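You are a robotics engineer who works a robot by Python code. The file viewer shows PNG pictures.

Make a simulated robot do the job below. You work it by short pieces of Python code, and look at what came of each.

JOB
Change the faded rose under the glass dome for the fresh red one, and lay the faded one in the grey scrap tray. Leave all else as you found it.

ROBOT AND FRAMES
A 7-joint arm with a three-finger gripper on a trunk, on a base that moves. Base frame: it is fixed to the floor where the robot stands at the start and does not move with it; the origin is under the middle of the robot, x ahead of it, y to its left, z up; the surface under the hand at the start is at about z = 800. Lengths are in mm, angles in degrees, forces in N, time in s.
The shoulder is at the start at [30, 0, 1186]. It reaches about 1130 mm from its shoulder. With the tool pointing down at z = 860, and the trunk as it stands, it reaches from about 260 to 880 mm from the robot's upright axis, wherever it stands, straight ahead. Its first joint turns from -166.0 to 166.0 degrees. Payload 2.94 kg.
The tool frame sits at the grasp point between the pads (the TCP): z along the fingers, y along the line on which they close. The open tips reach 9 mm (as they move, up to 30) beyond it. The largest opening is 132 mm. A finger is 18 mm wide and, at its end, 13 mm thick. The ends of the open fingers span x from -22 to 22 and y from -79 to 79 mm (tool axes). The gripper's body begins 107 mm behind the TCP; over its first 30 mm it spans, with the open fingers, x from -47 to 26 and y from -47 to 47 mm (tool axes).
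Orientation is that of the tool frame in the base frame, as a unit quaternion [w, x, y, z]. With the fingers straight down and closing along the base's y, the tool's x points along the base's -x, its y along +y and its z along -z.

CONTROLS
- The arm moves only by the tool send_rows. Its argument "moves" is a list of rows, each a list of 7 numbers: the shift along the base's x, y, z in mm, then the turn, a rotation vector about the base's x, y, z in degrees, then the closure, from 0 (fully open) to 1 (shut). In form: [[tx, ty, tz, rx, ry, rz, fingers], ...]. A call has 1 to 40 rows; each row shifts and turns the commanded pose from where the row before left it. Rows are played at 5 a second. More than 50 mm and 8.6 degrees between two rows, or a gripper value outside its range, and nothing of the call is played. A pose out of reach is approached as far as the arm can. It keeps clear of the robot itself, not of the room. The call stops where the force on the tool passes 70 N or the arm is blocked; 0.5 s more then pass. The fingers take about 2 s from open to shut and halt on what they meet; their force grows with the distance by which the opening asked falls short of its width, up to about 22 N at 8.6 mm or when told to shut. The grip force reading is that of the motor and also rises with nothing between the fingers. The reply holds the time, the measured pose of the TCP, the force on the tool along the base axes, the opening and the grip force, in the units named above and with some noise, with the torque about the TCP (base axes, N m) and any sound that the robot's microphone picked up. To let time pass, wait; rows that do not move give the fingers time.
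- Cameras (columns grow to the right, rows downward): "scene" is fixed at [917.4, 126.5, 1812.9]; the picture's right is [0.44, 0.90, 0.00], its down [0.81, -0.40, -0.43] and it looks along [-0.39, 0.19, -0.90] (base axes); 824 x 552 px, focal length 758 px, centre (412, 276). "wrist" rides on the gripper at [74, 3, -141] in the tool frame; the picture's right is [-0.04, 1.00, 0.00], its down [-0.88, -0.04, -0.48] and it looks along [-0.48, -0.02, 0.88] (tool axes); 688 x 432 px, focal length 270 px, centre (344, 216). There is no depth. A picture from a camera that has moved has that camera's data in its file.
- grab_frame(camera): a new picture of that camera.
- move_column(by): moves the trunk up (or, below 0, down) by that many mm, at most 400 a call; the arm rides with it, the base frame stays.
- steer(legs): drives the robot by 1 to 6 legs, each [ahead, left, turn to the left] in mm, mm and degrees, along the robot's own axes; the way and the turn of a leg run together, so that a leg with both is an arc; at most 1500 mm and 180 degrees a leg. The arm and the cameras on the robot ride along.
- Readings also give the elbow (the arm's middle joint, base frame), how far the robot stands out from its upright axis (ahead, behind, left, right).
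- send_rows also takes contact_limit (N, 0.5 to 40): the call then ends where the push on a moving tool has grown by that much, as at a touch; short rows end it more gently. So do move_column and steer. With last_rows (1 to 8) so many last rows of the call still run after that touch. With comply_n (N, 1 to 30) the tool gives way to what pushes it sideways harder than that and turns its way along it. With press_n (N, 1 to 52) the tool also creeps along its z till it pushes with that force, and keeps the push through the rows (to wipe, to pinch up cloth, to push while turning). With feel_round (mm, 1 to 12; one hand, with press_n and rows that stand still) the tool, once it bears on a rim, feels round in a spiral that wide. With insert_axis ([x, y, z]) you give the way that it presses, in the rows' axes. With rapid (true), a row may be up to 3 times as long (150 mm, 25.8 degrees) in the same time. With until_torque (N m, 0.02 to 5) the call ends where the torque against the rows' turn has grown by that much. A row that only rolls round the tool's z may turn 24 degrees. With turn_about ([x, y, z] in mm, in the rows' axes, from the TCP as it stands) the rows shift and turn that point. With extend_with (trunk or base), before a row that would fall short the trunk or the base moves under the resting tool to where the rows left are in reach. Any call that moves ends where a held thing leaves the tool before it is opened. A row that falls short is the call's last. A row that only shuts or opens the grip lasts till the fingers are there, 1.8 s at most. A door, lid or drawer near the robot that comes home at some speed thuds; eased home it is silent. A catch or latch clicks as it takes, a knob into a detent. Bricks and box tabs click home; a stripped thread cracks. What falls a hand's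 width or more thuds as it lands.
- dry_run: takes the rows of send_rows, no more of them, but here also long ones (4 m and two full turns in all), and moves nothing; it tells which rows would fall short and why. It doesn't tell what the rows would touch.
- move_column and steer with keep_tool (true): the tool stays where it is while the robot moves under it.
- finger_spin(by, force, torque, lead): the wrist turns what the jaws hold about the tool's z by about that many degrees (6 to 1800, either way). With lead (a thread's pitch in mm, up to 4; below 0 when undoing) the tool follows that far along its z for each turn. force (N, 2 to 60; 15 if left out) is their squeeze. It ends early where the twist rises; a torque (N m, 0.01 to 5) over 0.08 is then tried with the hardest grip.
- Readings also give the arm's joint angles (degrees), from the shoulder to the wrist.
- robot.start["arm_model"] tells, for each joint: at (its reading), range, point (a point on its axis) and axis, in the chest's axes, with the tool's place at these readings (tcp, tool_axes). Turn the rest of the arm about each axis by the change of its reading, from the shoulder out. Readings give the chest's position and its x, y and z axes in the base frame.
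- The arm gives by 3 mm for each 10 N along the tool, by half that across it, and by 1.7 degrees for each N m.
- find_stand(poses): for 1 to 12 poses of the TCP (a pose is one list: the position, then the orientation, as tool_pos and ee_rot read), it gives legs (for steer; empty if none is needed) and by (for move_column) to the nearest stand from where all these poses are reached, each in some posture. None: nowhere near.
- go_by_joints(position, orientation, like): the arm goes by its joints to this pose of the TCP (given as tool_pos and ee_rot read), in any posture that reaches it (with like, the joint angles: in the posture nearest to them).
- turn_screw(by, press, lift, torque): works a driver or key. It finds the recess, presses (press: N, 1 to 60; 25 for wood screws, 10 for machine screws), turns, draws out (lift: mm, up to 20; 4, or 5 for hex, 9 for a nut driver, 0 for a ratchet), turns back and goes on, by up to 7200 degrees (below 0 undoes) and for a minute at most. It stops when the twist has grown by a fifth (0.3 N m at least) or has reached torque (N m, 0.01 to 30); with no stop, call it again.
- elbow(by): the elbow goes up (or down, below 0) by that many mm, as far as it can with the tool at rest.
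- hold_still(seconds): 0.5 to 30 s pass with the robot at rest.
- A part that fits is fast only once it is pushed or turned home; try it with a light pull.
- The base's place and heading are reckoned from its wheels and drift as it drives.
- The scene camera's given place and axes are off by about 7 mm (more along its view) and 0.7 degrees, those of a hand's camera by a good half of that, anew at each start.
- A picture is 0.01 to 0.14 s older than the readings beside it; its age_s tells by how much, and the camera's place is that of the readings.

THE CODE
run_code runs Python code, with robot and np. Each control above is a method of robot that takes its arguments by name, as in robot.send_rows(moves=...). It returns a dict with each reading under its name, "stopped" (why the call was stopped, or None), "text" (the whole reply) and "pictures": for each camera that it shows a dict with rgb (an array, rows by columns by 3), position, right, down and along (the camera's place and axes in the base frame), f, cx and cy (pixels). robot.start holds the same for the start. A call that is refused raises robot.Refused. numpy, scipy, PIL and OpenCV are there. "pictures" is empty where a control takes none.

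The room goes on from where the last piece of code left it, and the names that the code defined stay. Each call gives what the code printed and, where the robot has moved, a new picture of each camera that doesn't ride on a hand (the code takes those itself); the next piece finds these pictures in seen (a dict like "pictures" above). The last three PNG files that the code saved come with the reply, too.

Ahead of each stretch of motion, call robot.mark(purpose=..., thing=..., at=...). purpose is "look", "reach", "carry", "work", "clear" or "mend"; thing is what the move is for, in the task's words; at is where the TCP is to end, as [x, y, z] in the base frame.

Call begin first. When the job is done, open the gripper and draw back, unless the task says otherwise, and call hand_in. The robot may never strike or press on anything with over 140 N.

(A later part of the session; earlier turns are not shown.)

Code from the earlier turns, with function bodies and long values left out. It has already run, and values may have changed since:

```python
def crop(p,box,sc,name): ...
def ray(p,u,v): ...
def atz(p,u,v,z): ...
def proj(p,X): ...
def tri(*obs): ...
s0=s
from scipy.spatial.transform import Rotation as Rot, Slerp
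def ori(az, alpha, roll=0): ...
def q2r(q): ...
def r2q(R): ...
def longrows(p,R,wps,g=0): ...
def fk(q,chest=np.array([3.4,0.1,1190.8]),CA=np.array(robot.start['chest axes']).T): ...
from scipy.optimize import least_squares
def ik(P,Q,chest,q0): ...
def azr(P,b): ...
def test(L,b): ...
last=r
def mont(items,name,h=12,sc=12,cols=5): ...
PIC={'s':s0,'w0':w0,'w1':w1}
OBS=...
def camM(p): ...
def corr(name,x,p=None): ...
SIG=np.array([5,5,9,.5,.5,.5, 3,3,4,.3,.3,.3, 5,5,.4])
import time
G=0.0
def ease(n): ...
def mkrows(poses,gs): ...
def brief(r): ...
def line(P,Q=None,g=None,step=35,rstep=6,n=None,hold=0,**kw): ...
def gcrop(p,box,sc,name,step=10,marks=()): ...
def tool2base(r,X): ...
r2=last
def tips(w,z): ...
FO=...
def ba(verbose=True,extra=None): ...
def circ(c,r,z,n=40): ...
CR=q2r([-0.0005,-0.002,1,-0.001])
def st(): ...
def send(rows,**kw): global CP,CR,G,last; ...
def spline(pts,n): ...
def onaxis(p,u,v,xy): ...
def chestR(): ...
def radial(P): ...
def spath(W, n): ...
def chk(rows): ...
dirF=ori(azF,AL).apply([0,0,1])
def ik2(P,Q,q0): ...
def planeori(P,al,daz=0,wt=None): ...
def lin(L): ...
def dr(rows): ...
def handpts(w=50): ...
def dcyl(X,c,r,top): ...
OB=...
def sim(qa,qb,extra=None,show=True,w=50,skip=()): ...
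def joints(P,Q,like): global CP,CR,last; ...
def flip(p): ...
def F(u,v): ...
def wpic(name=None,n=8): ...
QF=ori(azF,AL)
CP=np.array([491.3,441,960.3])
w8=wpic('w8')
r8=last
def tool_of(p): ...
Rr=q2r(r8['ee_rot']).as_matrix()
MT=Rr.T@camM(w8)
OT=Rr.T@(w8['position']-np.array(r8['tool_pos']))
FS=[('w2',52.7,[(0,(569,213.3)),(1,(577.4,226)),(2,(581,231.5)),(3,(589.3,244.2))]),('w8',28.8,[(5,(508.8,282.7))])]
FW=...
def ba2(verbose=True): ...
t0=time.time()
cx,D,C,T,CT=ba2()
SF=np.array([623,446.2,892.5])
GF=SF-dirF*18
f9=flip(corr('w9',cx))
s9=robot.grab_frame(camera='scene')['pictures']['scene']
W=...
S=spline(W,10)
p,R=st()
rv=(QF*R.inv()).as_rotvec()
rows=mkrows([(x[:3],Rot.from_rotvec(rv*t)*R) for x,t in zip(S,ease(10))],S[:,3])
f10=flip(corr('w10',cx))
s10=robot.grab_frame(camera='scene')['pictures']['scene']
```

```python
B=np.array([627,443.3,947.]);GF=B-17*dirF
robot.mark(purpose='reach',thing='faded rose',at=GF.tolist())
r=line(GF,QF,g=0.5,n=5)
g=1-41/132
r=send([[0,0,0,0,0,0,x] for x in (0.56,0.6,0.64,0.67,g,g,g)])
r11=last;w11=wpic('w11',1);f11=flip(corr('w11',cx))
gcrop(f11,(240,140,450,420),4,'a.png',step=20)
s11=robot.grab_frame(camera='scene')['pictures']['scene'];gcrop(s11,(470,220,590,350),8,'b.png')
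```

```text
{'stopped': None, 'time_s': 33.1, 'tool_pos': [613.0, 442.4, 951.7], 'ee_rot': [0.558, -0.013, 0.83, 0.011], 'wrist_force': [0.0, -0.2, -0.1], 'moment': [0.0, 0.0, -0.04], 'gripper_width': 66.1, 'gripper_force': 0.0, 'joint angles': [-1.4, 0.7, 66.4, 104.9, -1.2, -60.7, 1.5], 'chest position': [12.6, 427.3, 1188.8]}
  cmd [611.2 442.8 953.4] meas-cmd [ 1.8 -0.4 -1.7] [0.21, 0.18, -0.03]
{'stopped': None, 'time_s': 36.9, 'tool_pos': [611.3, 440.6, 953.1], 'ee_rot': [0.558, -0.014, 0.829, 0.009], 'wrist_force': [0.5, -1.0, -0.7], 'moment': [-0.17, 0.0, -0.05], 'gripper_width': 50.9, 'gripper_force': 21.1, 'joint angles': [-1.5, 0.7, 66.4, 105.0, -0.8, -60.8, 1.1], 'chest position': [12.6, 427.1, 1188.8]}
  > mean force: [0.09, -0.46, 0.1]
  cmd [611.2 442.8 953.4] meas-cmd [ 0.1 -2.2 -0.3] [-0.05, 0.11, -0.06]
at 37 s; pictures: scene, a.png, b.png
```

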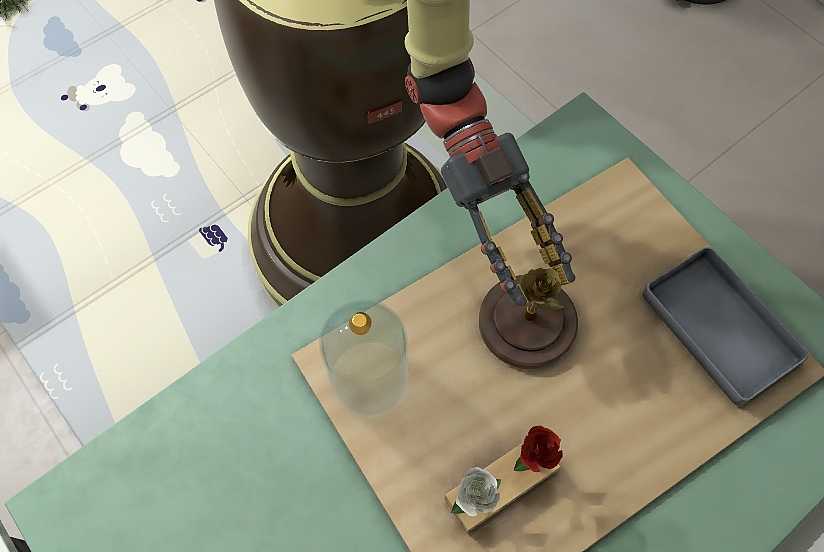

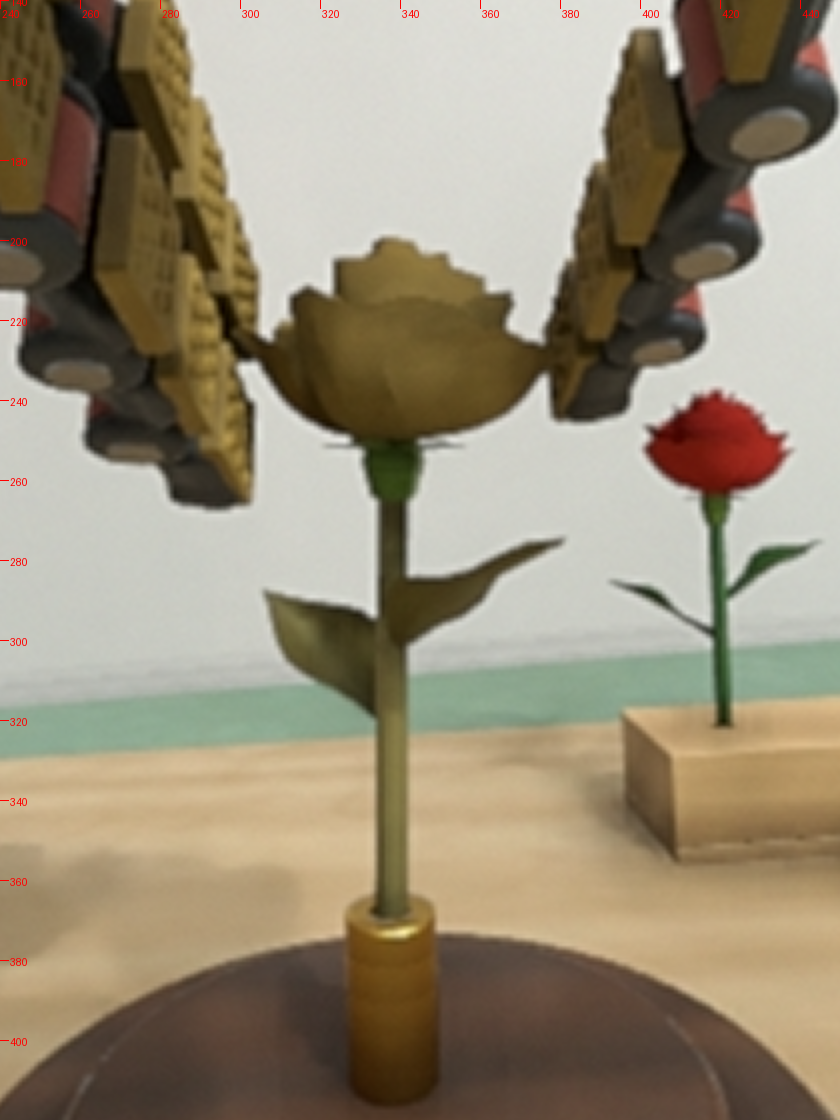

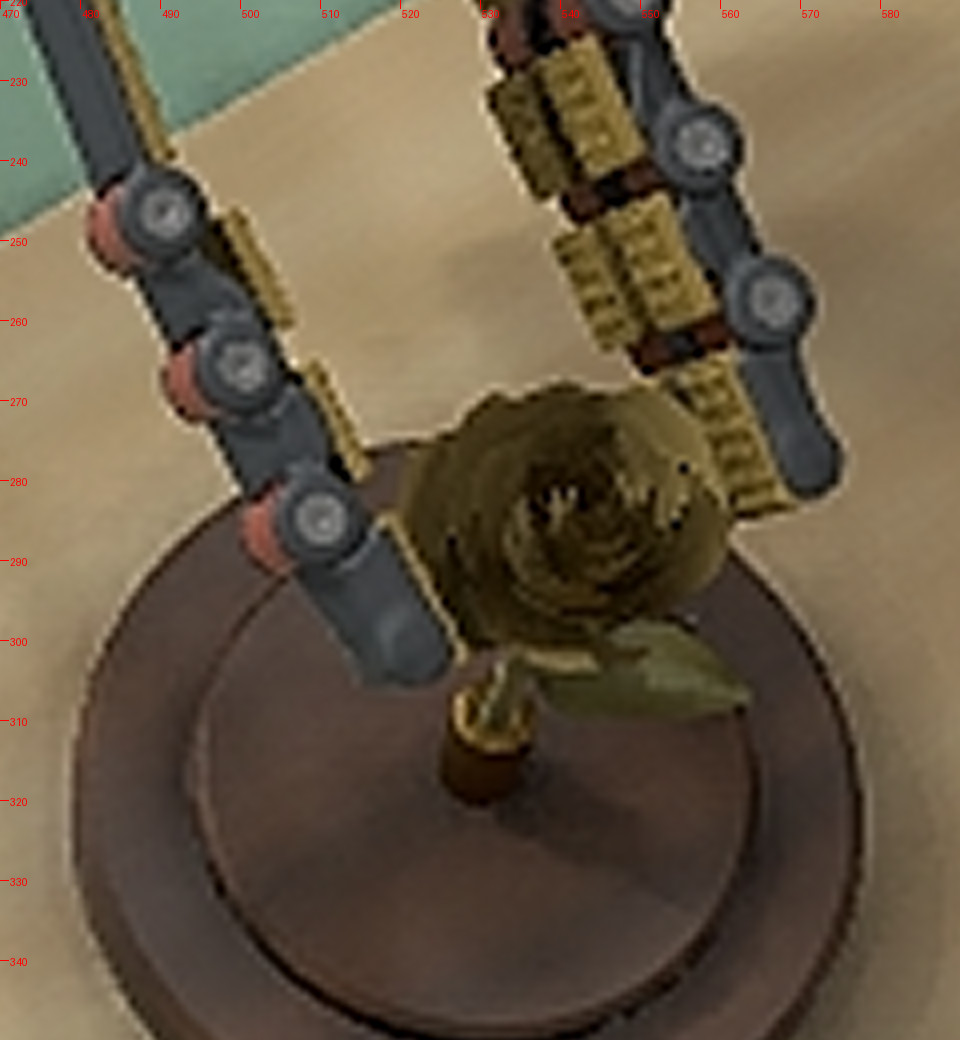

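```python
g=1-48.7/132
r=send([[0,0,0,0,0,0,g]]*3)
w12=wpic('w12',1);f12=flip(corr('w12',cx))
gcrop(f12,(240,140,450,420),4,'a.png',step=20)
```

```text
{'stopped': None, 'time_s': 37.7, 'tool_pos': [612.0, 442.0, 952.9], 'ee_rot': [0.558, -0.014, 0.83, 0.007], 'wrist_force': [-0.2, -0.5, 0.3], 'moment': [-0.03, 0.02, -0.03], 'gripper_width': 50.9, 'gripper_force': 3.2, 'joint angles': [-1.6, 0.6, 66.3, 105.0, -0.6, -60.6, 0.9], 'chest position': [12.5, 427.3, 1188.8]}
  > mean force: [0.03, -0.95, -0.3]
  cmd [611.2 442.8 953.4] meas-cmd [ 0.8 -0.8 -0.5] [-0.24, 0.17, -0.19]
at 38 s; pictures: scene, a.png
```

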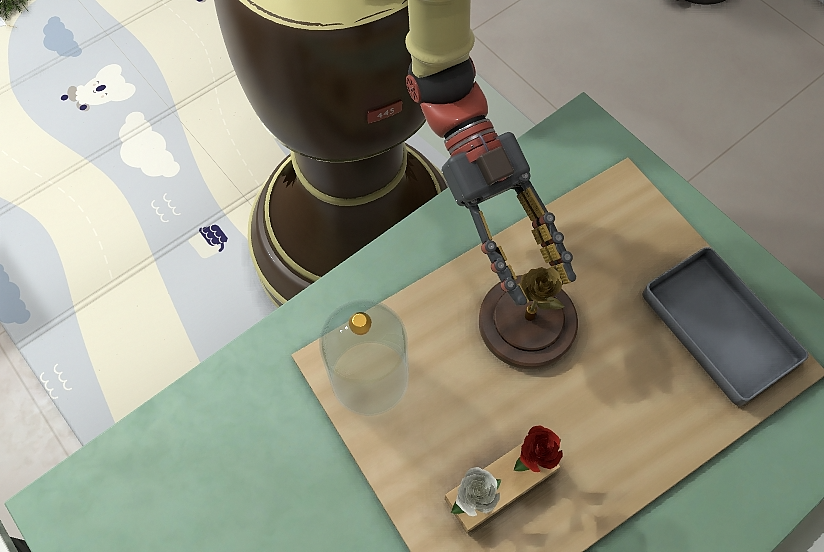

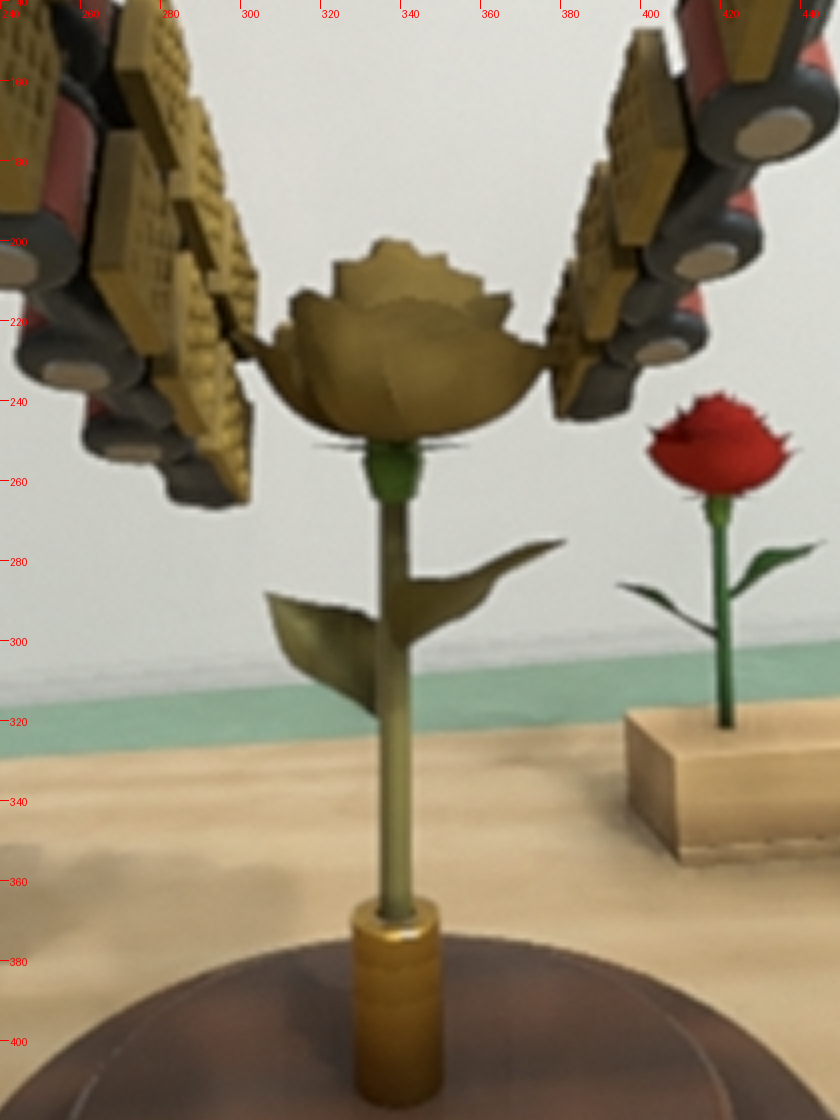

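```python
robot.mark(purpose='carry',thing='faded rose',at=(CP+[1.5,0,55]).tolist())
rows=[[0.03*d,-0.005*d,d,0,0,0,G] for d in (3,5,7,8,9,9,8,6)]
r=send(rows)
r13=last;w13=wpic('w13',1);f13=flip(corr('w13',cx))
gcrop(f13,(240,150,450,432),4,'a.png',step=20)
s13=robot.grab_frame(camera='scene')['pictures']['scene'];gcrop(s13,(470,220,590,350),8,'b.png')
```

```text
{'stopped': None, 'time_s': 39.9, 'tool_pos': [613.5, 443.0, 1008.6], 'ee_rot': [0.558, -0.014, 0.83, 0.007], 'wrist_force': [-0.8, -0.2, -0.5], 'moment': [-0.01, 0.0, 0.0], 'gripper_width': 50.9, 'gripper_force': 3.6, 'joint angles': [-1.6, -6.4, 61.7, 110.4, -0.7, -54.3, 1.1], 'chest position': [12.2, 427.3, 1188.8]}
  cmd [ 612.9  442.5 1008.4] meas-cmd [0.6 0.5 0.2] [-0.24, 0.17, -0.19]
at 40 s; pictures: scene, a.png, b.png
```

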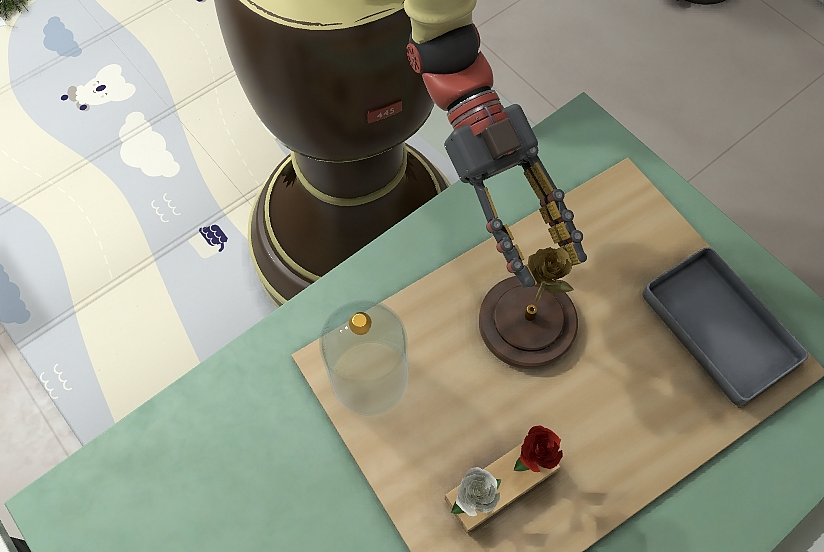

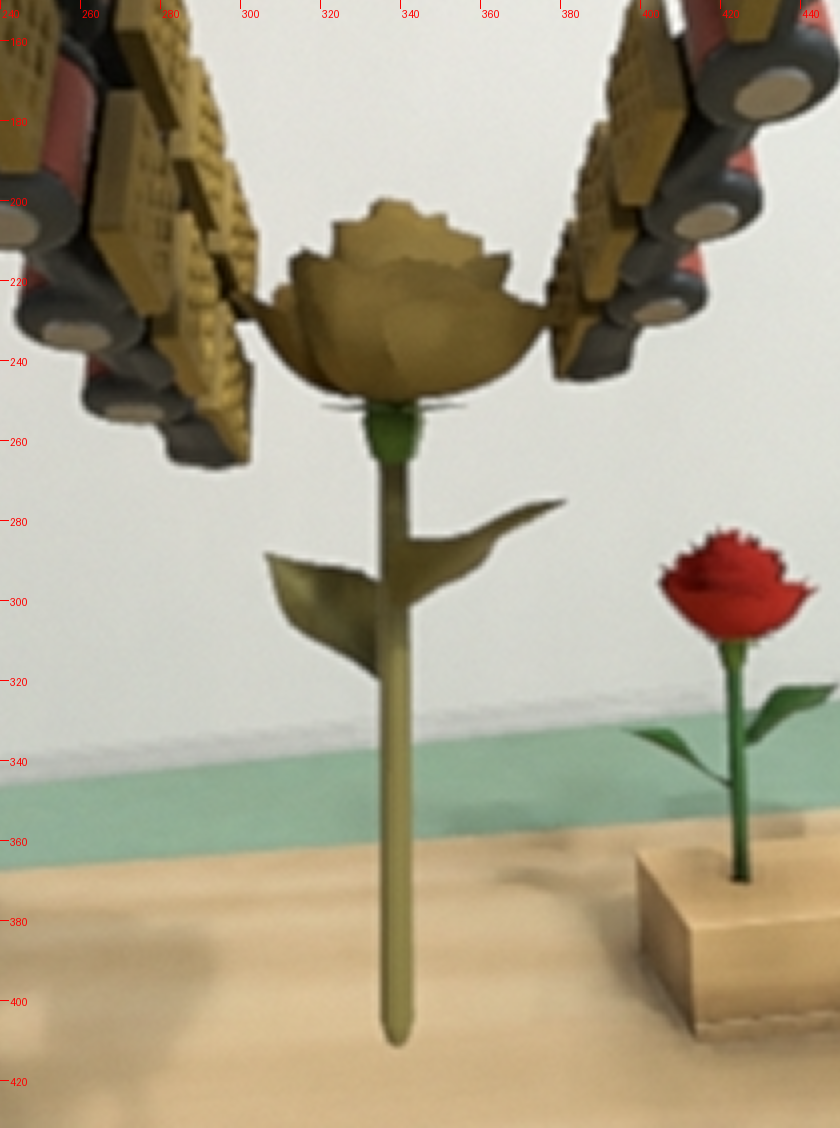

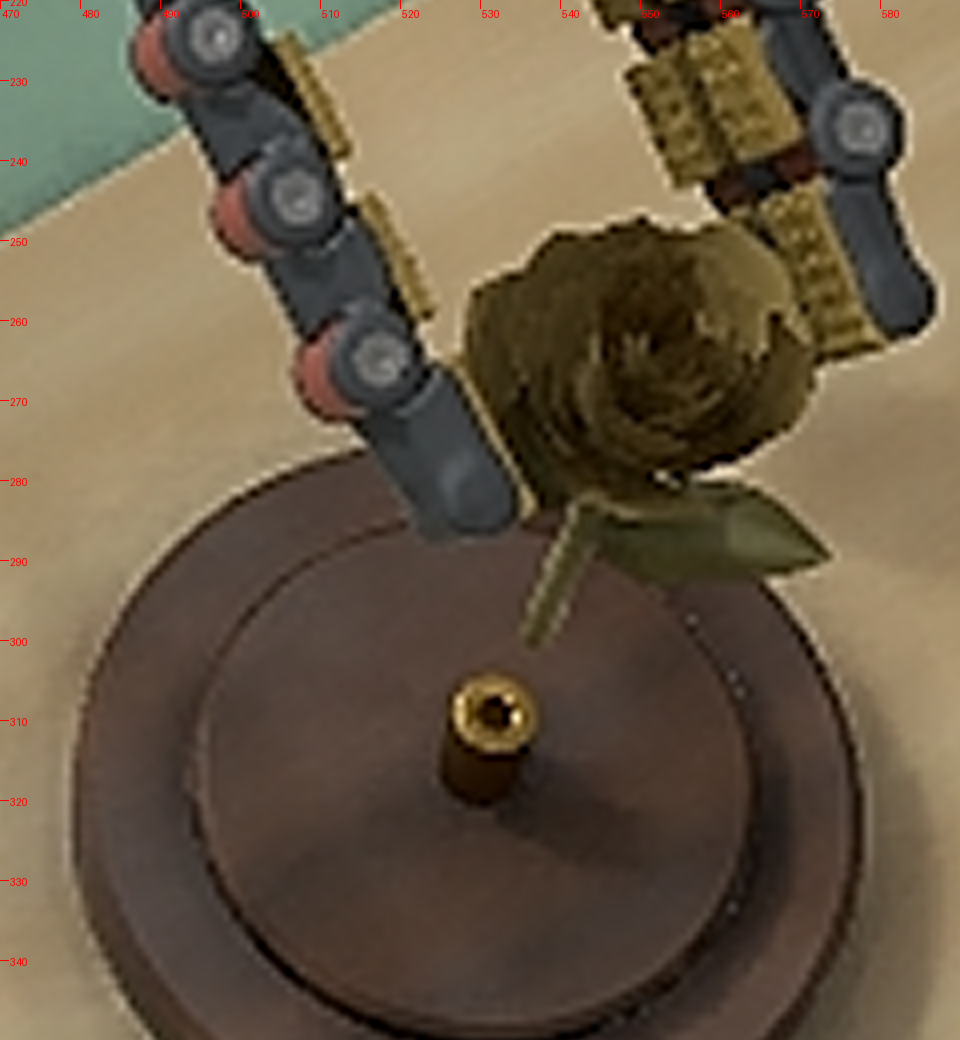

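```python
CS=corr('s',cx)
tip,e=tri((f13,339.2,411.5),(CS,536.2,300.8));print('tip',tip,e)
Rm=q2r(r13['ee_rot']);pm=np.array(r13['tool_pos'])
tipT=Rm.inv().apply(tip-pm);print('tip in tool',tipT)
hip=onaxis(f13,338.3,265.5,[627.5,443.5]);hipT=Rm.inv().apply(hip-pm);print(hip,hipT,np.linalg.norm(hip-tip))
C6=C['w6']
for a,b_ in [((648.3,285.5),(493,195)),((708,247.5),(577.5,185)),((808,355),(543,263)),((745,400.5),(480,269))]:
    print(tri((CS,*a),(C6,*b_)),atz(CS,*a,832))
```

```text
tip [624.4 447.6 890.5] [0.4, 0.4]
tip in tool [105.2   4.7  54.8]
[627.4 446.  976.8] [24.2  2.7 25. ] 86.32340071141338
(array([655.6, 615.2, 835. ]), [3.0, 3.0]) [654.2 620.1 832. ]
(array([642.9, 726.9, 838.2]), [0.3, 0.3]) [641.2 730.4 832. ]
(array([834.4, 753.2, 836. ]), [0.9, 0.9]) [834.3 754.7 832. ]
(array([848.7, 639.7, 834. ]), [0.2, 0.2]) [848.5 641.  832. ]
at 40 s; pictures: none, as the robot has not moved
```

```python
lf=Rm.inv().apply(tri((f13,306,288),(CS,574,289.3))[0]-pm);lf2=Rm.inv().apply(onaxis(f13,381.5,275,[602,420])-pm);print(lf,lf2)
rose=np.array([hipT+(tipT-hipT)*t for t in np.linspace(0,1,8)]+[lf,lf2])
OB['tray']=((745,685),118,836)
c,Rc=chestR();CA=Rc.as_matrix();qa=np.array(last['joint angles'])
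for P,al in [((755,675,950),88),((740,660,980),82),((765,684,920),92)]:
    P=np.array(P,float);Q=ori(7.5,al);qb,e=ik2(P,Q,np.array([-19,45,15,60,0,55,12.]));print(P,al,qb,e);sim(qa,qb,extra=rose,skip=('faded',))
P=np.array([778,689,858.]);print(ik2(P,ori(7.3,96),qb))
for al in(94,96,98): print(al,ori(7.3,al).apply([tipT,lf,lf2,[0,2,17]]))
```

```text
[30.  27.5 56.3] [ 37.8 -21.1   2.4]
[755. 675. 950.] 88 [-19.2  45.7  15.6  60.4   0.4  55.5  11.5] 0.00010555823651755055
    0.0 [ 610.3  442.5 1005.6]
    0.2 [679.2 482.1 972.8]
    0.4 [728.4 528.3 949.2]
    0.6 [757.  578.1 936.7]
    0.8 [765.5 628.  936.7]
    1.0 [755. 675. 950.]
{'dome': 121, 'knob': 163, 'base': 16, 'tube': 22, 'red': 95, 'white': 174, 'table': 32, 'tray': 3}
[740. 660. 980.] 82 [-18.9  36.3  19.   69.5  -1.1  46.5  12.2] 0.0029111193662912497
    0.0 [ 610.3  442.5 1005.6]
    0.2 [669.1 481.5 980.1]
    0.4 [711.5 525.2 963.7]
    0.6 [737.  571.1 957.6]
    0.8 [746.2 616.8 962.9]
    1.0 [740. 660. 980.]
{'dome': 121, 'knob': 163, 'base': 22, 'tube': 23, 'red': 104, 'white': 180, 'table': 46, 'tray': 24}
[765. 684. 920.] 92 [-19.3  53.6  12.8  53.4   1.3  61.4  11.2] 0.002867069750559978
    0.0 [ 610.3  442.5 1005.6]
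    0.2 [687.1 482.5 966.9]
    0.4 [741.6 530.5 936.9]
    0.6 [772.4 582.8 917.9]
    0.8 [779.7 635.4 911.9]
    1.0 [765. 684. 920.]
{'dome': 121, 'knob': 163, 'base': 10, 'tube': 21, 'red': 89, 'white': 169, 'table': 17, 'tray': 0}
(array([-19.1,  65.5,   9.1,  43.6,   2.2,  66.8,  10.9]), np.float64(0.004550201155514423))
94 [[-108.4   -9.1  -47.4]
 [ -37.1   23.   -54.1]
 [ -34.9  -25.8    0.2]
 [  -1.4    1.8  -17. ]]
96 [[-110.    -9.4  -43.5]
 [ -39.    22.8  -52.9]
 [ -34.9  -25.8    1.5]
 [  -2.     1.8  -16.9]]
98 [[-111.4   -9.5  -39.7]
 [ -40.8   22.5  -51.6]
 [ -34.8  -25.7    2.8]
 [  -2.6    1.7  -16.8]]
at 40 s; pictures: none, as the robot has not moved
```

```python
robot.mark(purpose='carry',thing='faded rose',at=[778,688,862])
g=1-45.3/132
r=send([[1,1,6,0,0,0,g],[2,2,5,0,0,0,g]])
qa=np.array(last['joint angles'])
P=np.array([748,670,982.]);Q=ori(7.5,83);qb,e=ik2(P,Q,np.array([-19,38,18,68,0,47,12.]));print(qb,e);sim(qa,qb,extra=rose,skip=('faded',),show=False)
r=joints(P,Q,qb)
r14=last;w14=wpic('w14',1);crop(w14,(0,0,688,432),2,'a.png')
```

```text
{'stopped': None, 'time_s': 41.1, 'tool_pos': [616.7, 445.2, 1018.8], 'ee_rot': [0.558, -0.012, 0.829, 0.011], 'wrist_force': [0.6, 0.6, -0.5], 'moment': [0.02, -0.01, -0.03], 'gripper_width': 50.9, 'gripper_force': 11.7, 'joint angles': [-1.9, -7.4, 60.8, 110.9, -0.5, -53.0, 1.5], 'chest position': [12.1, 427.3, 1188.8]}
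  cmd [ 615.9  445.5 1019.4] meas-cmd [ 0.8 -0.3 -0.6] [0.27, 0.12, -0.12]
[-19.3  38.8  17.3  66.9  -0.9  49.3  12.5] 0.0005417437469339149
{'dome': 124, 'knob': 165, 'base': 33, 'tube': 34, 'red': 107, 'white': 184, 'table': 55, 'tray': 27}
Traceback (most recent call last):
  File "code38", line 7, in <module>
    r=joints(P,Q,qb)
  File "code26", line 4, in joints
    r=robot.go_by_joints(position=[float(v) for v in P],orientation=r2q(Q),like=[float(v) for v in like]);last=r
Refused: it found no way there; nothing moved
at 41 s; pictures: scene
```

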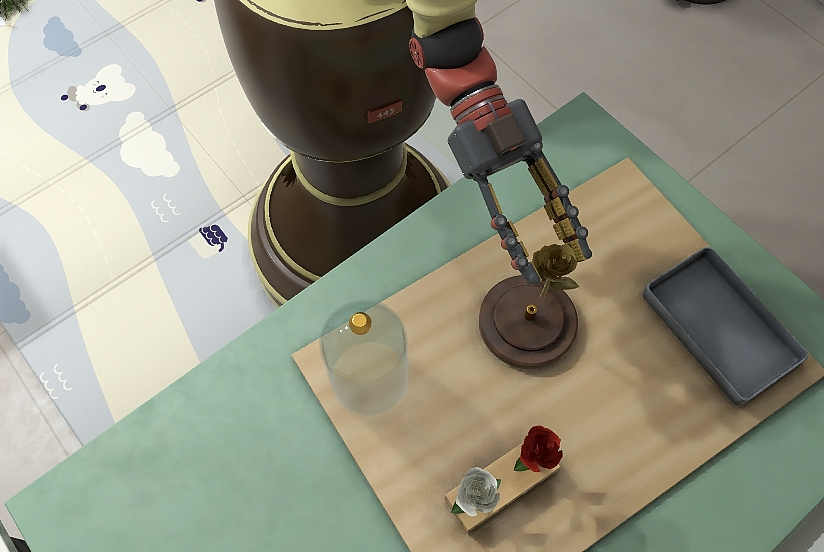

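```python
TP=np.array([772,686,900.]);dz=7.4-radial(TP);print(dz)
for nm,mid in dict(A=[[680,520,1015,42,0],[735,620,985,68,0]],B=[[660,540,1020,30,0],[720,640,1000,45,0],[755,675,950,75,0]],C=[[700,490,1010,50,0],[750,600,980,75,0]],D=[[720,560,1000,25,0],[760,660,980,42,0],[770,682,935,72,0]]).items():
  for n in (13,18):
    out=[]
    for e in (-0.4,0,0.4):
        W=[[*CP,22,0.1,G]]+[[*m[:4],e,G] for m in mid]+[[*TP,95,dz,G]]
        poses,gs=spath(W,n);rows=mkrows(poses,gs)
        out.append(dr(rows))
    print(nm,n,np.linalg.norm(np.array(rows)[:,3:6],axis=1).max().round(1),out)
```

```text
-12.079260882841327
A 13 7.3 ["row 7, 8, 9, 10, 11, 12, 13 (row 7: the arm can't take that pose from this po", "row 7, 8, 9, 10, 11, 12 (row 7: the arm can't take that pose from this postur", "row 7, 8, 9, 10, 11, 12, 13 (row 7: the arm can't take that pose from this po"]
A 18 5.3 ["row 9, 11, 12, 13, 14, 15, 16, 17, 18 (row 9: the arm can't take that pose fr", "row 9, 11, 12, 13, 14, 15, 16, 17, 18 (row 9: the arm can't take that pose fr", "row 9, 11, 12, 13, 14, 15, 16, 17, 18 (row 9: the arm can't take that pose fr"]
B 13 9.4 ["row 8, 9, 10, 11, 12, 13 (row 8: the arm can't take that pose from this postu", "row 8, 9, 10, 11, 12, 13 (row 8: the arm can't take that pose from this postu", "row 8, 9, 10, 11, 12, 13 (row 8: the arm can't take that pose from this postu"]
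B 18 6.9 ["row 10, 11, 12, 13, 14, 15, 16, 17, 18 (row 10: the arm can't take that pose ", "row 10, 12, 13, 14, 15, 16, 17, 18 (row 10: the arm can't take that pose from", "row 10 (row 10: the arm can't take that pose from this posture; short by 3.0 "]
C 13 7.3 ["row 6, 7, 8, 9, 10, 11, 12, 13 (row 6: the arm can't take that pose from this", "row 6, 8, 9, 10, 11, 12, 13 (row 6: the arm can't take that pose from this po", "row 6, 7, 8, 9, 10, 11, 12, 13 (row 6: the arm can't take that pose from this"]
C 18 5.3 ["row 8, 10, 11, 12, 14, 15, 16 (row 8: the arm can't take that pose from this ", "row 8, 10, 11, 12, 13, 14, 15, 16, 17 (row 8: the arm can't take that pose fr", "row 8, 9, 10, 11, 12, 13, 14, 16, 17 (row 8: the arm can't take that pose fro"]
D 13 10.5 ["row 8, 9, 10, 11, 12, 13 (row 8: the arm can't take that pose from this postu", "row 8, 9, 10, 11, 12, 13 (row 8: the arm can't take that pose from this postu", "row 8, 9, 10, 11, 12, 13 (row 8: the arm can't take that pose from this postu"]
D 18 7.6 ["row 11, 13, 14, 15, 16, 17, 18 (row 11: the arm can't take that pose from thi", "row 11, 12, 13, 14, 15, 16, 17, 18 (row 11: the arm can't take that pose from", "row 11, 12, 13, 14, 15, 16, 17, 18 (row 11: the arm can't take that pose from"]
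at 41 s; pictures: scene
```

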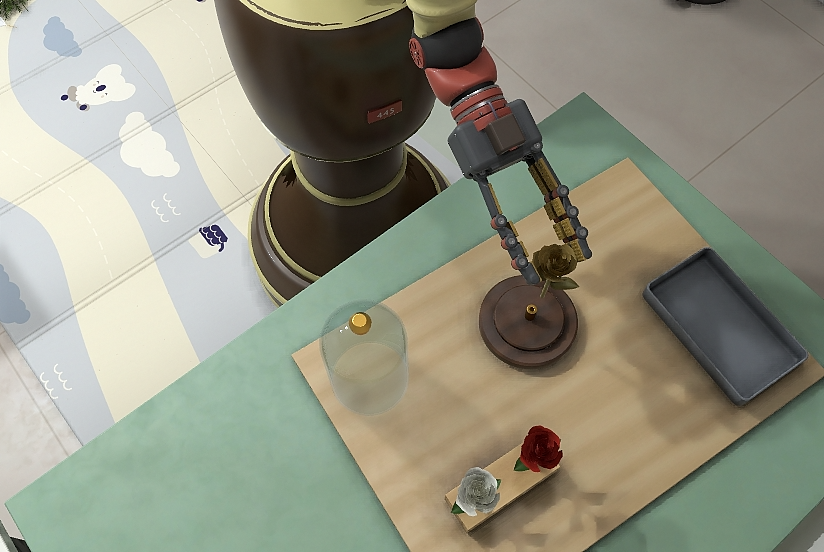

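```python
done=False
for P,al,az in [((745,665,1010),80,9),((735,650,1020),72,None),((720,620,1020),64,None),((700,570,1020),60,None)]:
    P=np.array(P,float);Q=ori(az,al) if az is not None else planeori(P,al)
    qb,e=ik2(P,Q,np.array([-17,28,24,78,0,35,0.]));print(P,al,qb,round(e,2));sim(qa,qb,extra=rose,skip=('faded',),show=False)
    try:
        r=joints(P,Q,qb);done=True;break
    except robot.Refused as ex: print('refused',ex)
if done:
    r14=last;w14=wpic('w14',1);crop(w14,(0,0,688,432),2,'a.png')
```

```text
[ 745.  665. 1010.] 80 [-19.1  33.9  19.   69.5  -1.4  46.9  11.1] 0.0
{'dome': 124, 'knob': 165, 'base': 39, 'tube': 35, 'red': 111, 'white': 186, 'table': 65, 'tray': 41}
refused it found no way there; nothing moved
[ 735.  650. 1020.] 72 [-18.   26.   23.   77.9  -0.4  34.5   0.3] 0.0
{'dome': 124, 'knob': 165, 'base': 45, 'tube': 36, 'red': 118, 'white': 190, 'table': 73, 'tray': 56}
{'stopped': None, 'time_s': 43.8, 'tool_pos': [734.0, 649.0, 1019.2], 'ee_rot': [0.151, -0.156, 0.976, 0.013], 'wrist_force': [-0.8, 0.1, -0.2], 'moment': [0.01, 0.04, 0.05], 'gripper_width': 50.9, 'gripper_force': 11.8, 'joint angles': [-18.0, 23.3, 27.3, 76.4, -0.7, 34.4, 0.4], 'chest position': [14.7, 429.4, 1189.2]}
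  meas-cmd [-1.  -1.  -0.8] [-0.34, 0.19, -0.04]
at 44 s; pictures: scene, a.png
```

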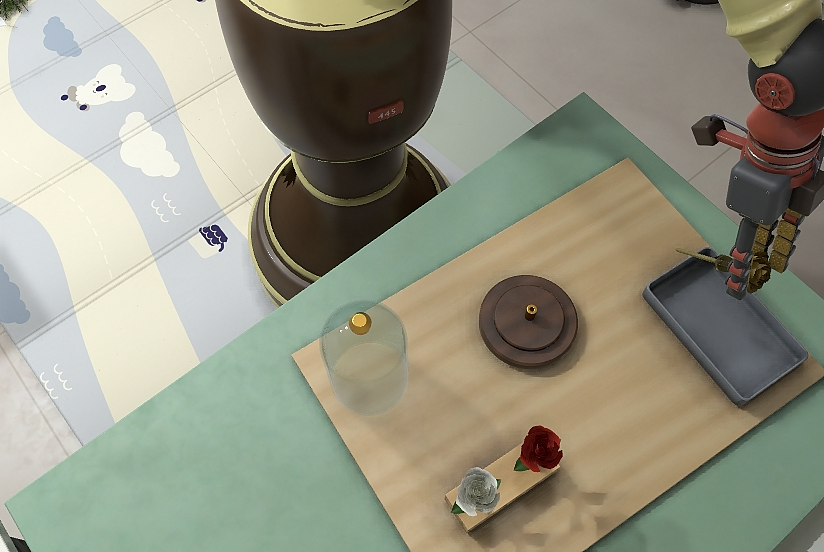

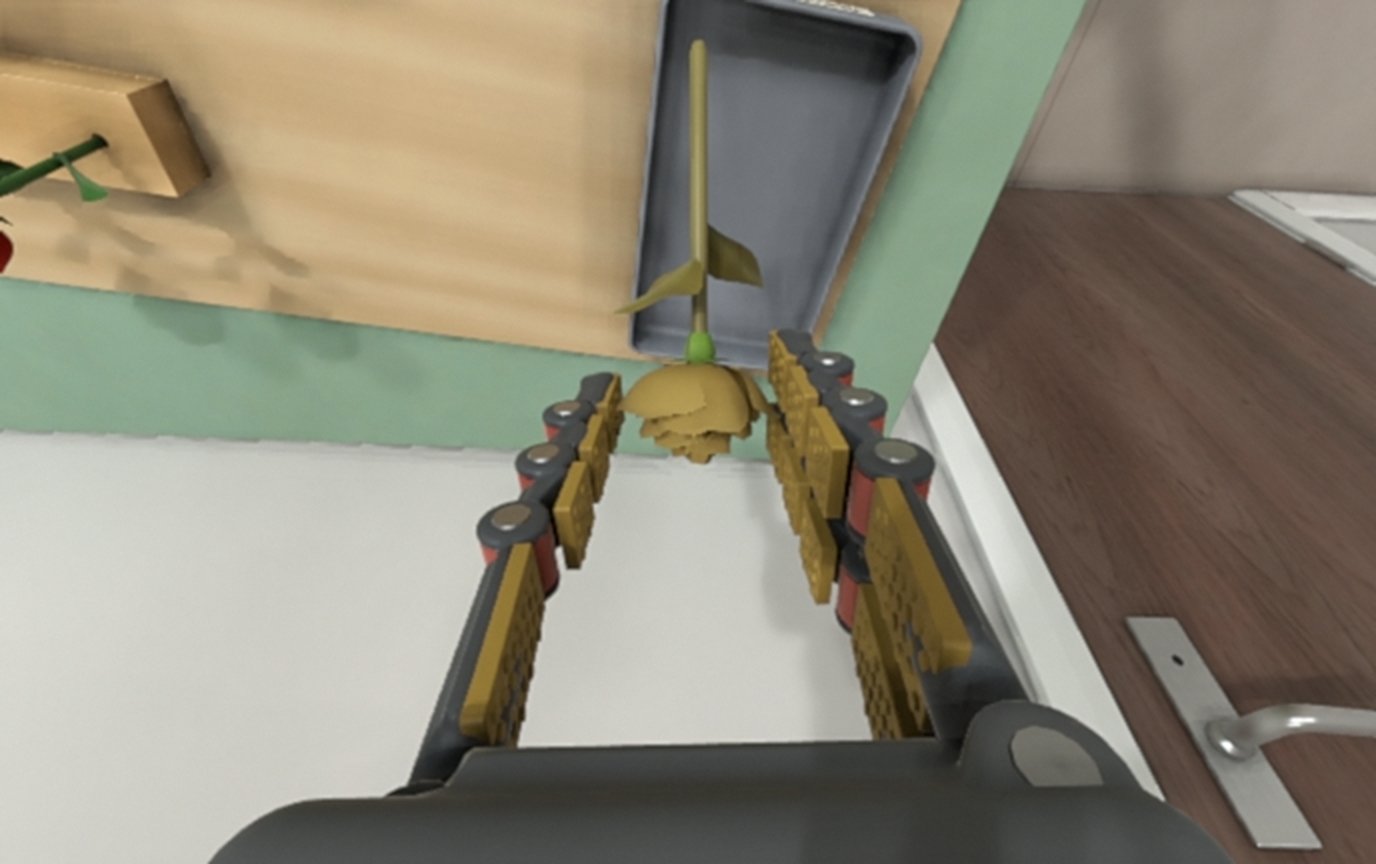

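```python
TQ=ori(7.3,96);p,R=st();rv=(TQ*R.inv()).as_rotvec()
P=spline([p,[764,677,960],[777,687,905],[778,688,869]],9);T=np.minimum(ease(9)*1.2,1)
rows=mkrows([(x,Rot.from_rotvec(rv*t)*R) for x,t in zip(P,T)],[G]*9);chk(rows+[[0,0,-18,0,0,0,G]])
robot.mark(purpose='carry',thing='faded rose',at=[778,688,858])
r=send(rows)
r=send([[0,0,-2,0,0,0,G]]*8,contact_limit=2)
w15=wpic('w15',1);crop(w15,(0,0,688,432),2,'a.png')
s15=robot.grab_frame(camera='scene')['pictures']['scene'];crop(s15,(620,220,824,420),5,'b.png')
```

```text
rows 10 max step 22.9 4.3 every row is in reach
{'stopped': None, 'time_s': 46.1, 'tool_pos': [778.0, 686.9, 869.8], 'ee_rot': [-0.053, -0.064, 0.997, -0.004], 'wrist_force': [0.5, 0.2, -0.3], 'moment': [-0.02, -0.05, 0.02], 'gripper_width': 50.9, 'gripper_force': 11.5, 'joint angles': [-19.0, 61.0, 13.9, 43.9, 2.1, 66.0, 10.7], 'chest position': [17.2, 430.2, 1189.3]}
  cmd [778. 688. 869.] meas-cmd [-0.  -1.1  0.8] [-0.08, 0.08, 0.05]
{'stopped': "stopped in row 4: the force on the tool changed by as much as was asked; the commanded pose now lies on the row's line, as far along as the tool got", 'time_s': 47.4, 'tool_pos': [778.2, 686.5, 866.7], 'ee_rot': [-0.053, -0.064, 0.996, -0.005], 'wrist_force': [0.5, -0.2, -0.4], 'moment': [-0.04, -0.02, 0.02], 'gripper_width': 50.9, 'gripper_force': 11.6, 'joint angles': [-19.0, 61.2, 13.8, 43.7, 2.1, 66.1, 10.7], 'chest position': [17.2, 430.2, 1189.2]}
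  cmd [778.2 686.5 866.7] meas-cmd [0. 0. 0.] [0.0, 0.0, 0.0]
at 47 s; pictures: scene, a.png, b.png
```

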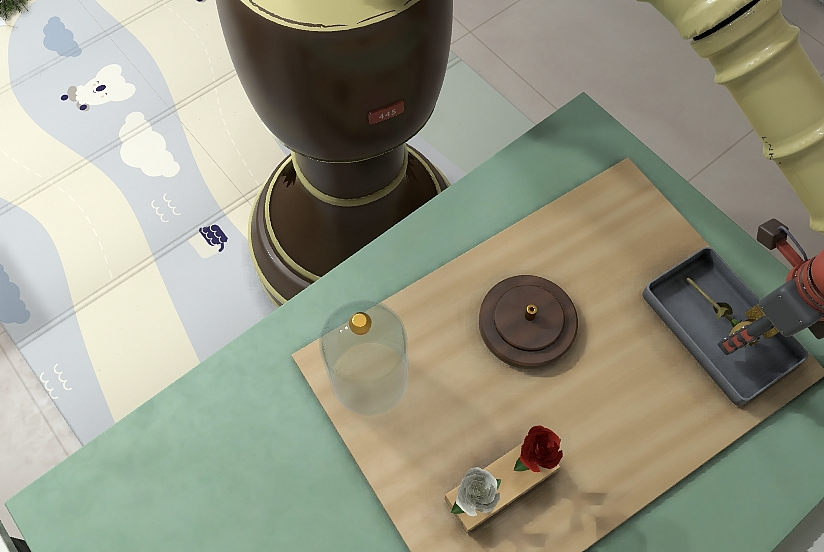

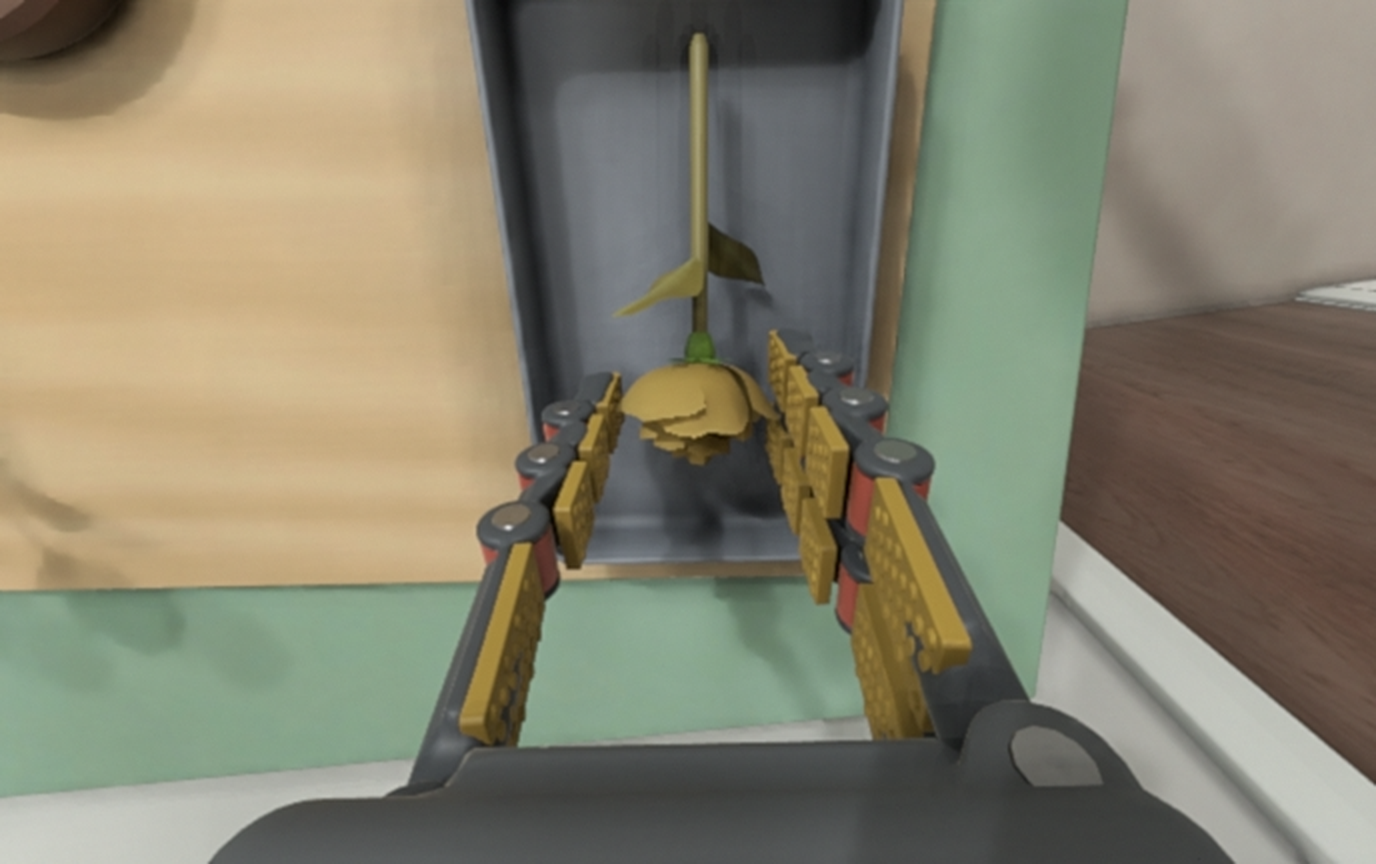

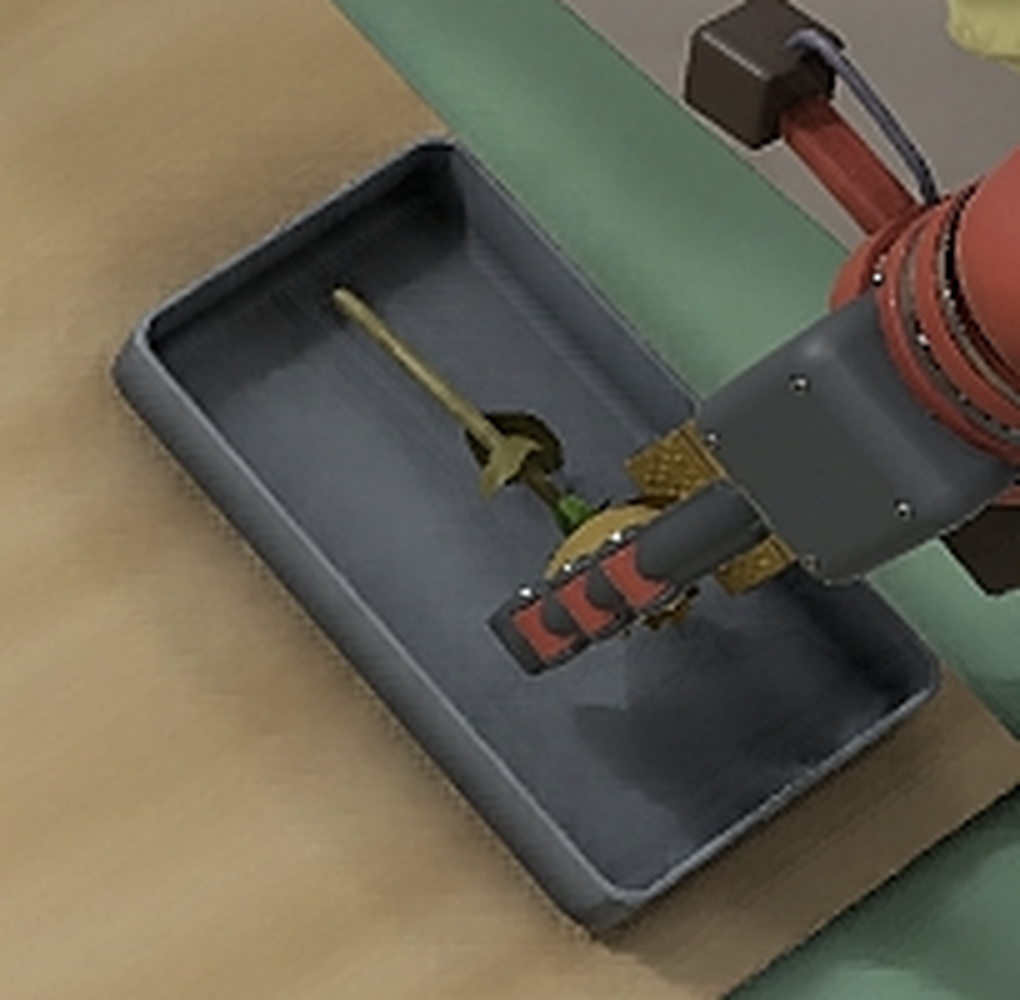

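```python
robot.mark(purpose='carry',thing='faded rose',at=[778,686.5,857])
g1=1-49/132
r=send([[0,0,-2,0,0,0,g1],[0,0,-2,0,0,0,g1],[0,0,-3,0,0,0,g1],[0,0,-3,0,0,0,g1]])
robot.mark(purpose='clear',thing='faded rose',at=[778,680,905])
go=1-64/132
r=send([[0,0,0,0,0,0,go],[0,0,3,0,0,0,go],[0,0,12,0,0,0,go],[0,-3,20,0,0,0,go]])
print('red centre',atz(CS,541.5,447.5,925),atz(CS,541.3,447,938))
RB=np.array([797,347.5,924.5]);QR=ori(-2,75);dR=QR.apply([0,0,1]);GR=RB-17*dR;HR=GR-dR*48
p,R=st();rv=(QR*R.inv()).as_rotvec()
P=spline([p,[778,650,940],[778,540,990],[779,420,1003],HR],13)
rows=mkrows([(x,Rot.from_rotvec(rv*t)*R) for x,t in zip(P,ease(13))],np.linspace(go,1-72/132,13));chk(rows)
TB=np.array([622.8,446,947.5]);GT=TB-17*dR
print(dr(rows+longrows(HR,QR,[(GR,QR),(GR+[0,0,60],QR),(GT+[0,0,40],QR),(GT,QR)],0.5)))
w16=wpic('w16',1);crop(w16,(0,0,688,432),2,'a.png')
```

```text
{'stopped': None, 'time_s': 49.3, 'tool_pos': [778.7, 686.3, 857.6], 'ee_rot': [-0.054, -0.063, 0.997, -0.003], 'wrist_force': [0.1, -0.3, 0.1], 'moment': [0.01, 0.0, 0.0], 'gripper_width': 51.0, 'gripper_force': 2.4, 'joint angles': [-18.9, 62.1, 13.8, 43.2, 2.3, 65.7, 10.7], 'chest position': [17.3, 430.2, 1189.3]}
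  cmd [778.2 686.5 856.7] meas-cmd [ 0.5 -0.2  0.9] [0.22, 0.12, -0.13]
{'stopped': None, 'time_s': 51.9, 'tool_pos': [778.6, 684.4, 893.6], 'ee_rot': [-0.056, -0.062, 0.997, -0.004], 'wrist_force': [0.2, 0.1, 0.1], 'moment': [0.0, 0.0, 0.0], 'gripper_width': 64.5, 'gripper_force': 0.1, 'joint angles': [-18.8, 59.4, 13.2, 44.5, 2.1, 67.8, 10.7], 'chest position': [17.3, 430.2, 1189.3]}
  cmd [778.2 683.5 891.7] meas-cmd [0.4 0.9 1.9] [0.08, 0.34, -0.24]
red centre [798.  348.5 925. ] [799.2 345.4 938. ]
rows 13 max step 36.5 2.2 every row is in reach
ok
at 52 s; pictures: scene, a.png
```

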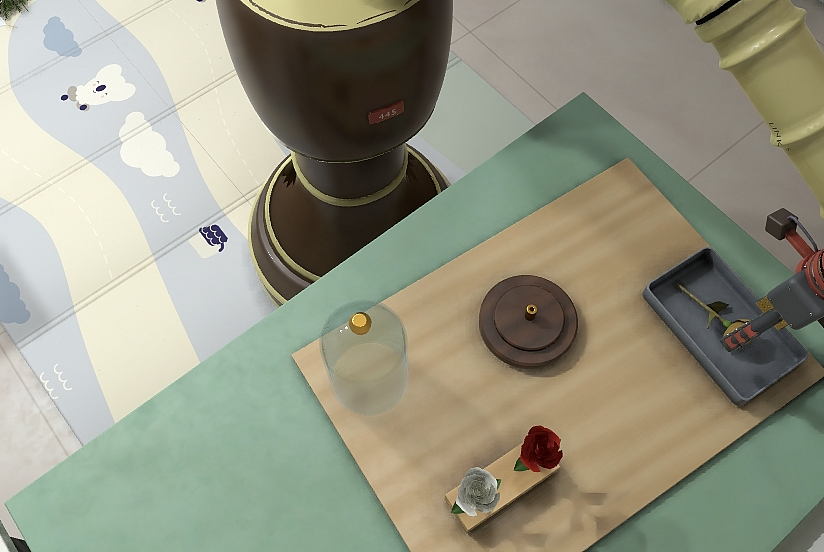

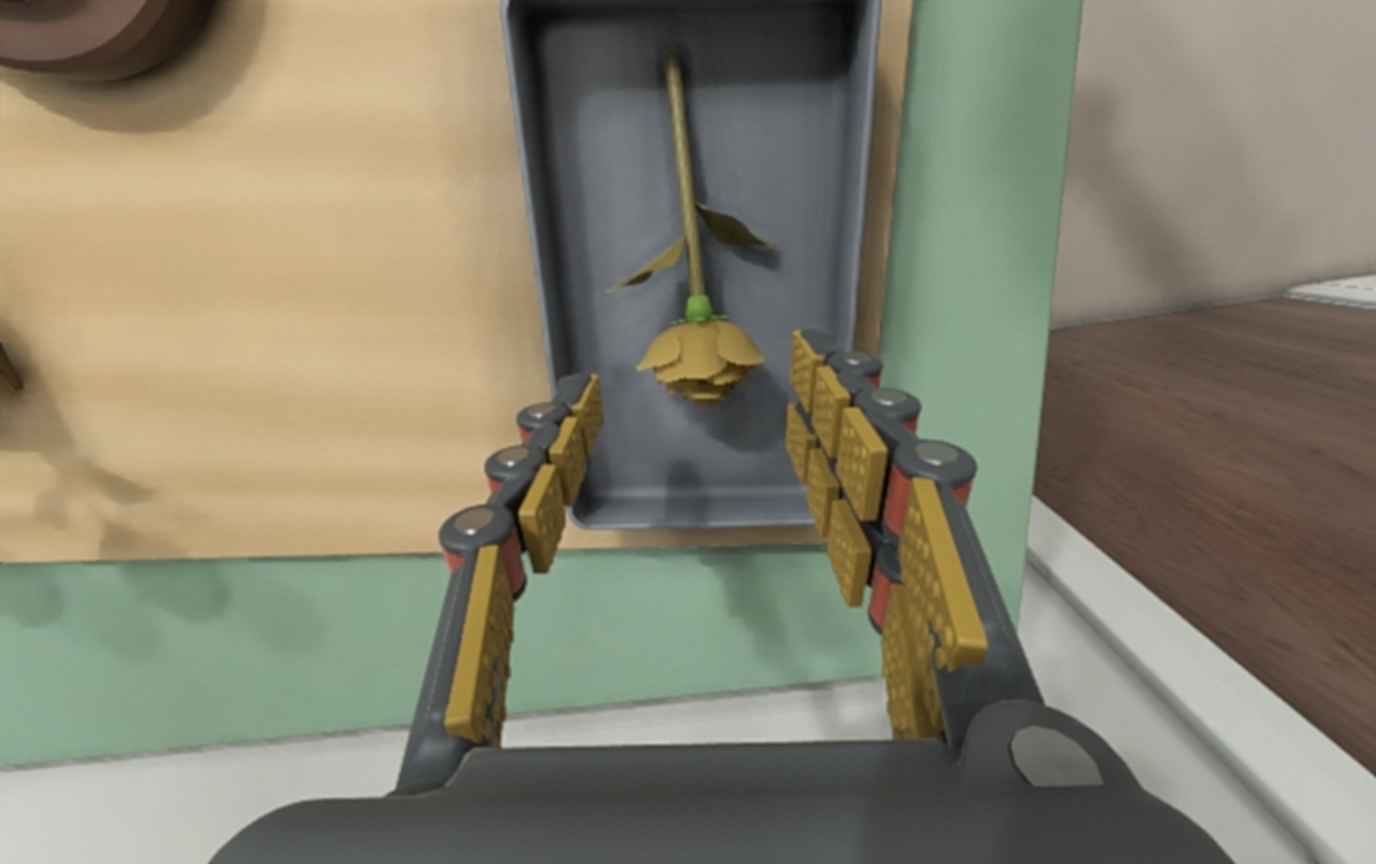

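```python
robot.mark(purpose='reach',thing='fresh red rose',at=GR.tolist())
r=send(rows)
r17=last;w17=wpic('w17',1);C17=corr('w17',cx)
gcrop(w17,(260,90,440,270),5.5,'a.png',marks=proj(C17,np.vstack([[D['hole'],RB],circ(RB,25,RB[2])])))
s17=robot.grab_frame(camera='scene')['pictures']['scene'];gcrop(s17,(480,380,620,500),7,'b.png')
gcrop(s0,(505,415,575,485),12,'c.png',marks=proj(CS,circ(RB,25,RB[2])))
```

```text
{'stopped': None, 'time_s': 56.0, 'tool_pos': [779.3, 349.6, 988.9], 'ee_rot': [0.132, 0.018, 0.991, -0.001], 'wrist_force': [0.1, -1.2, -0.4], 'moment': [-0.01, 0.01, -0.03], 'gripper_width': 72.0, 'gripper_force': 0.2, 'joint angles': [6.5, 28.9, 26.7, 72.2, 3.6, 36.3, -6.7], 'chest position': [16.2, 426.5, 1189.0]}
  cmd [780.2 348.1 987.3] meas-cmd [-0.9  1.5  1.6] [0.15, -0.18, -0.06]
at 56 s; pictures: scene, a.png, b.png, c.png
```

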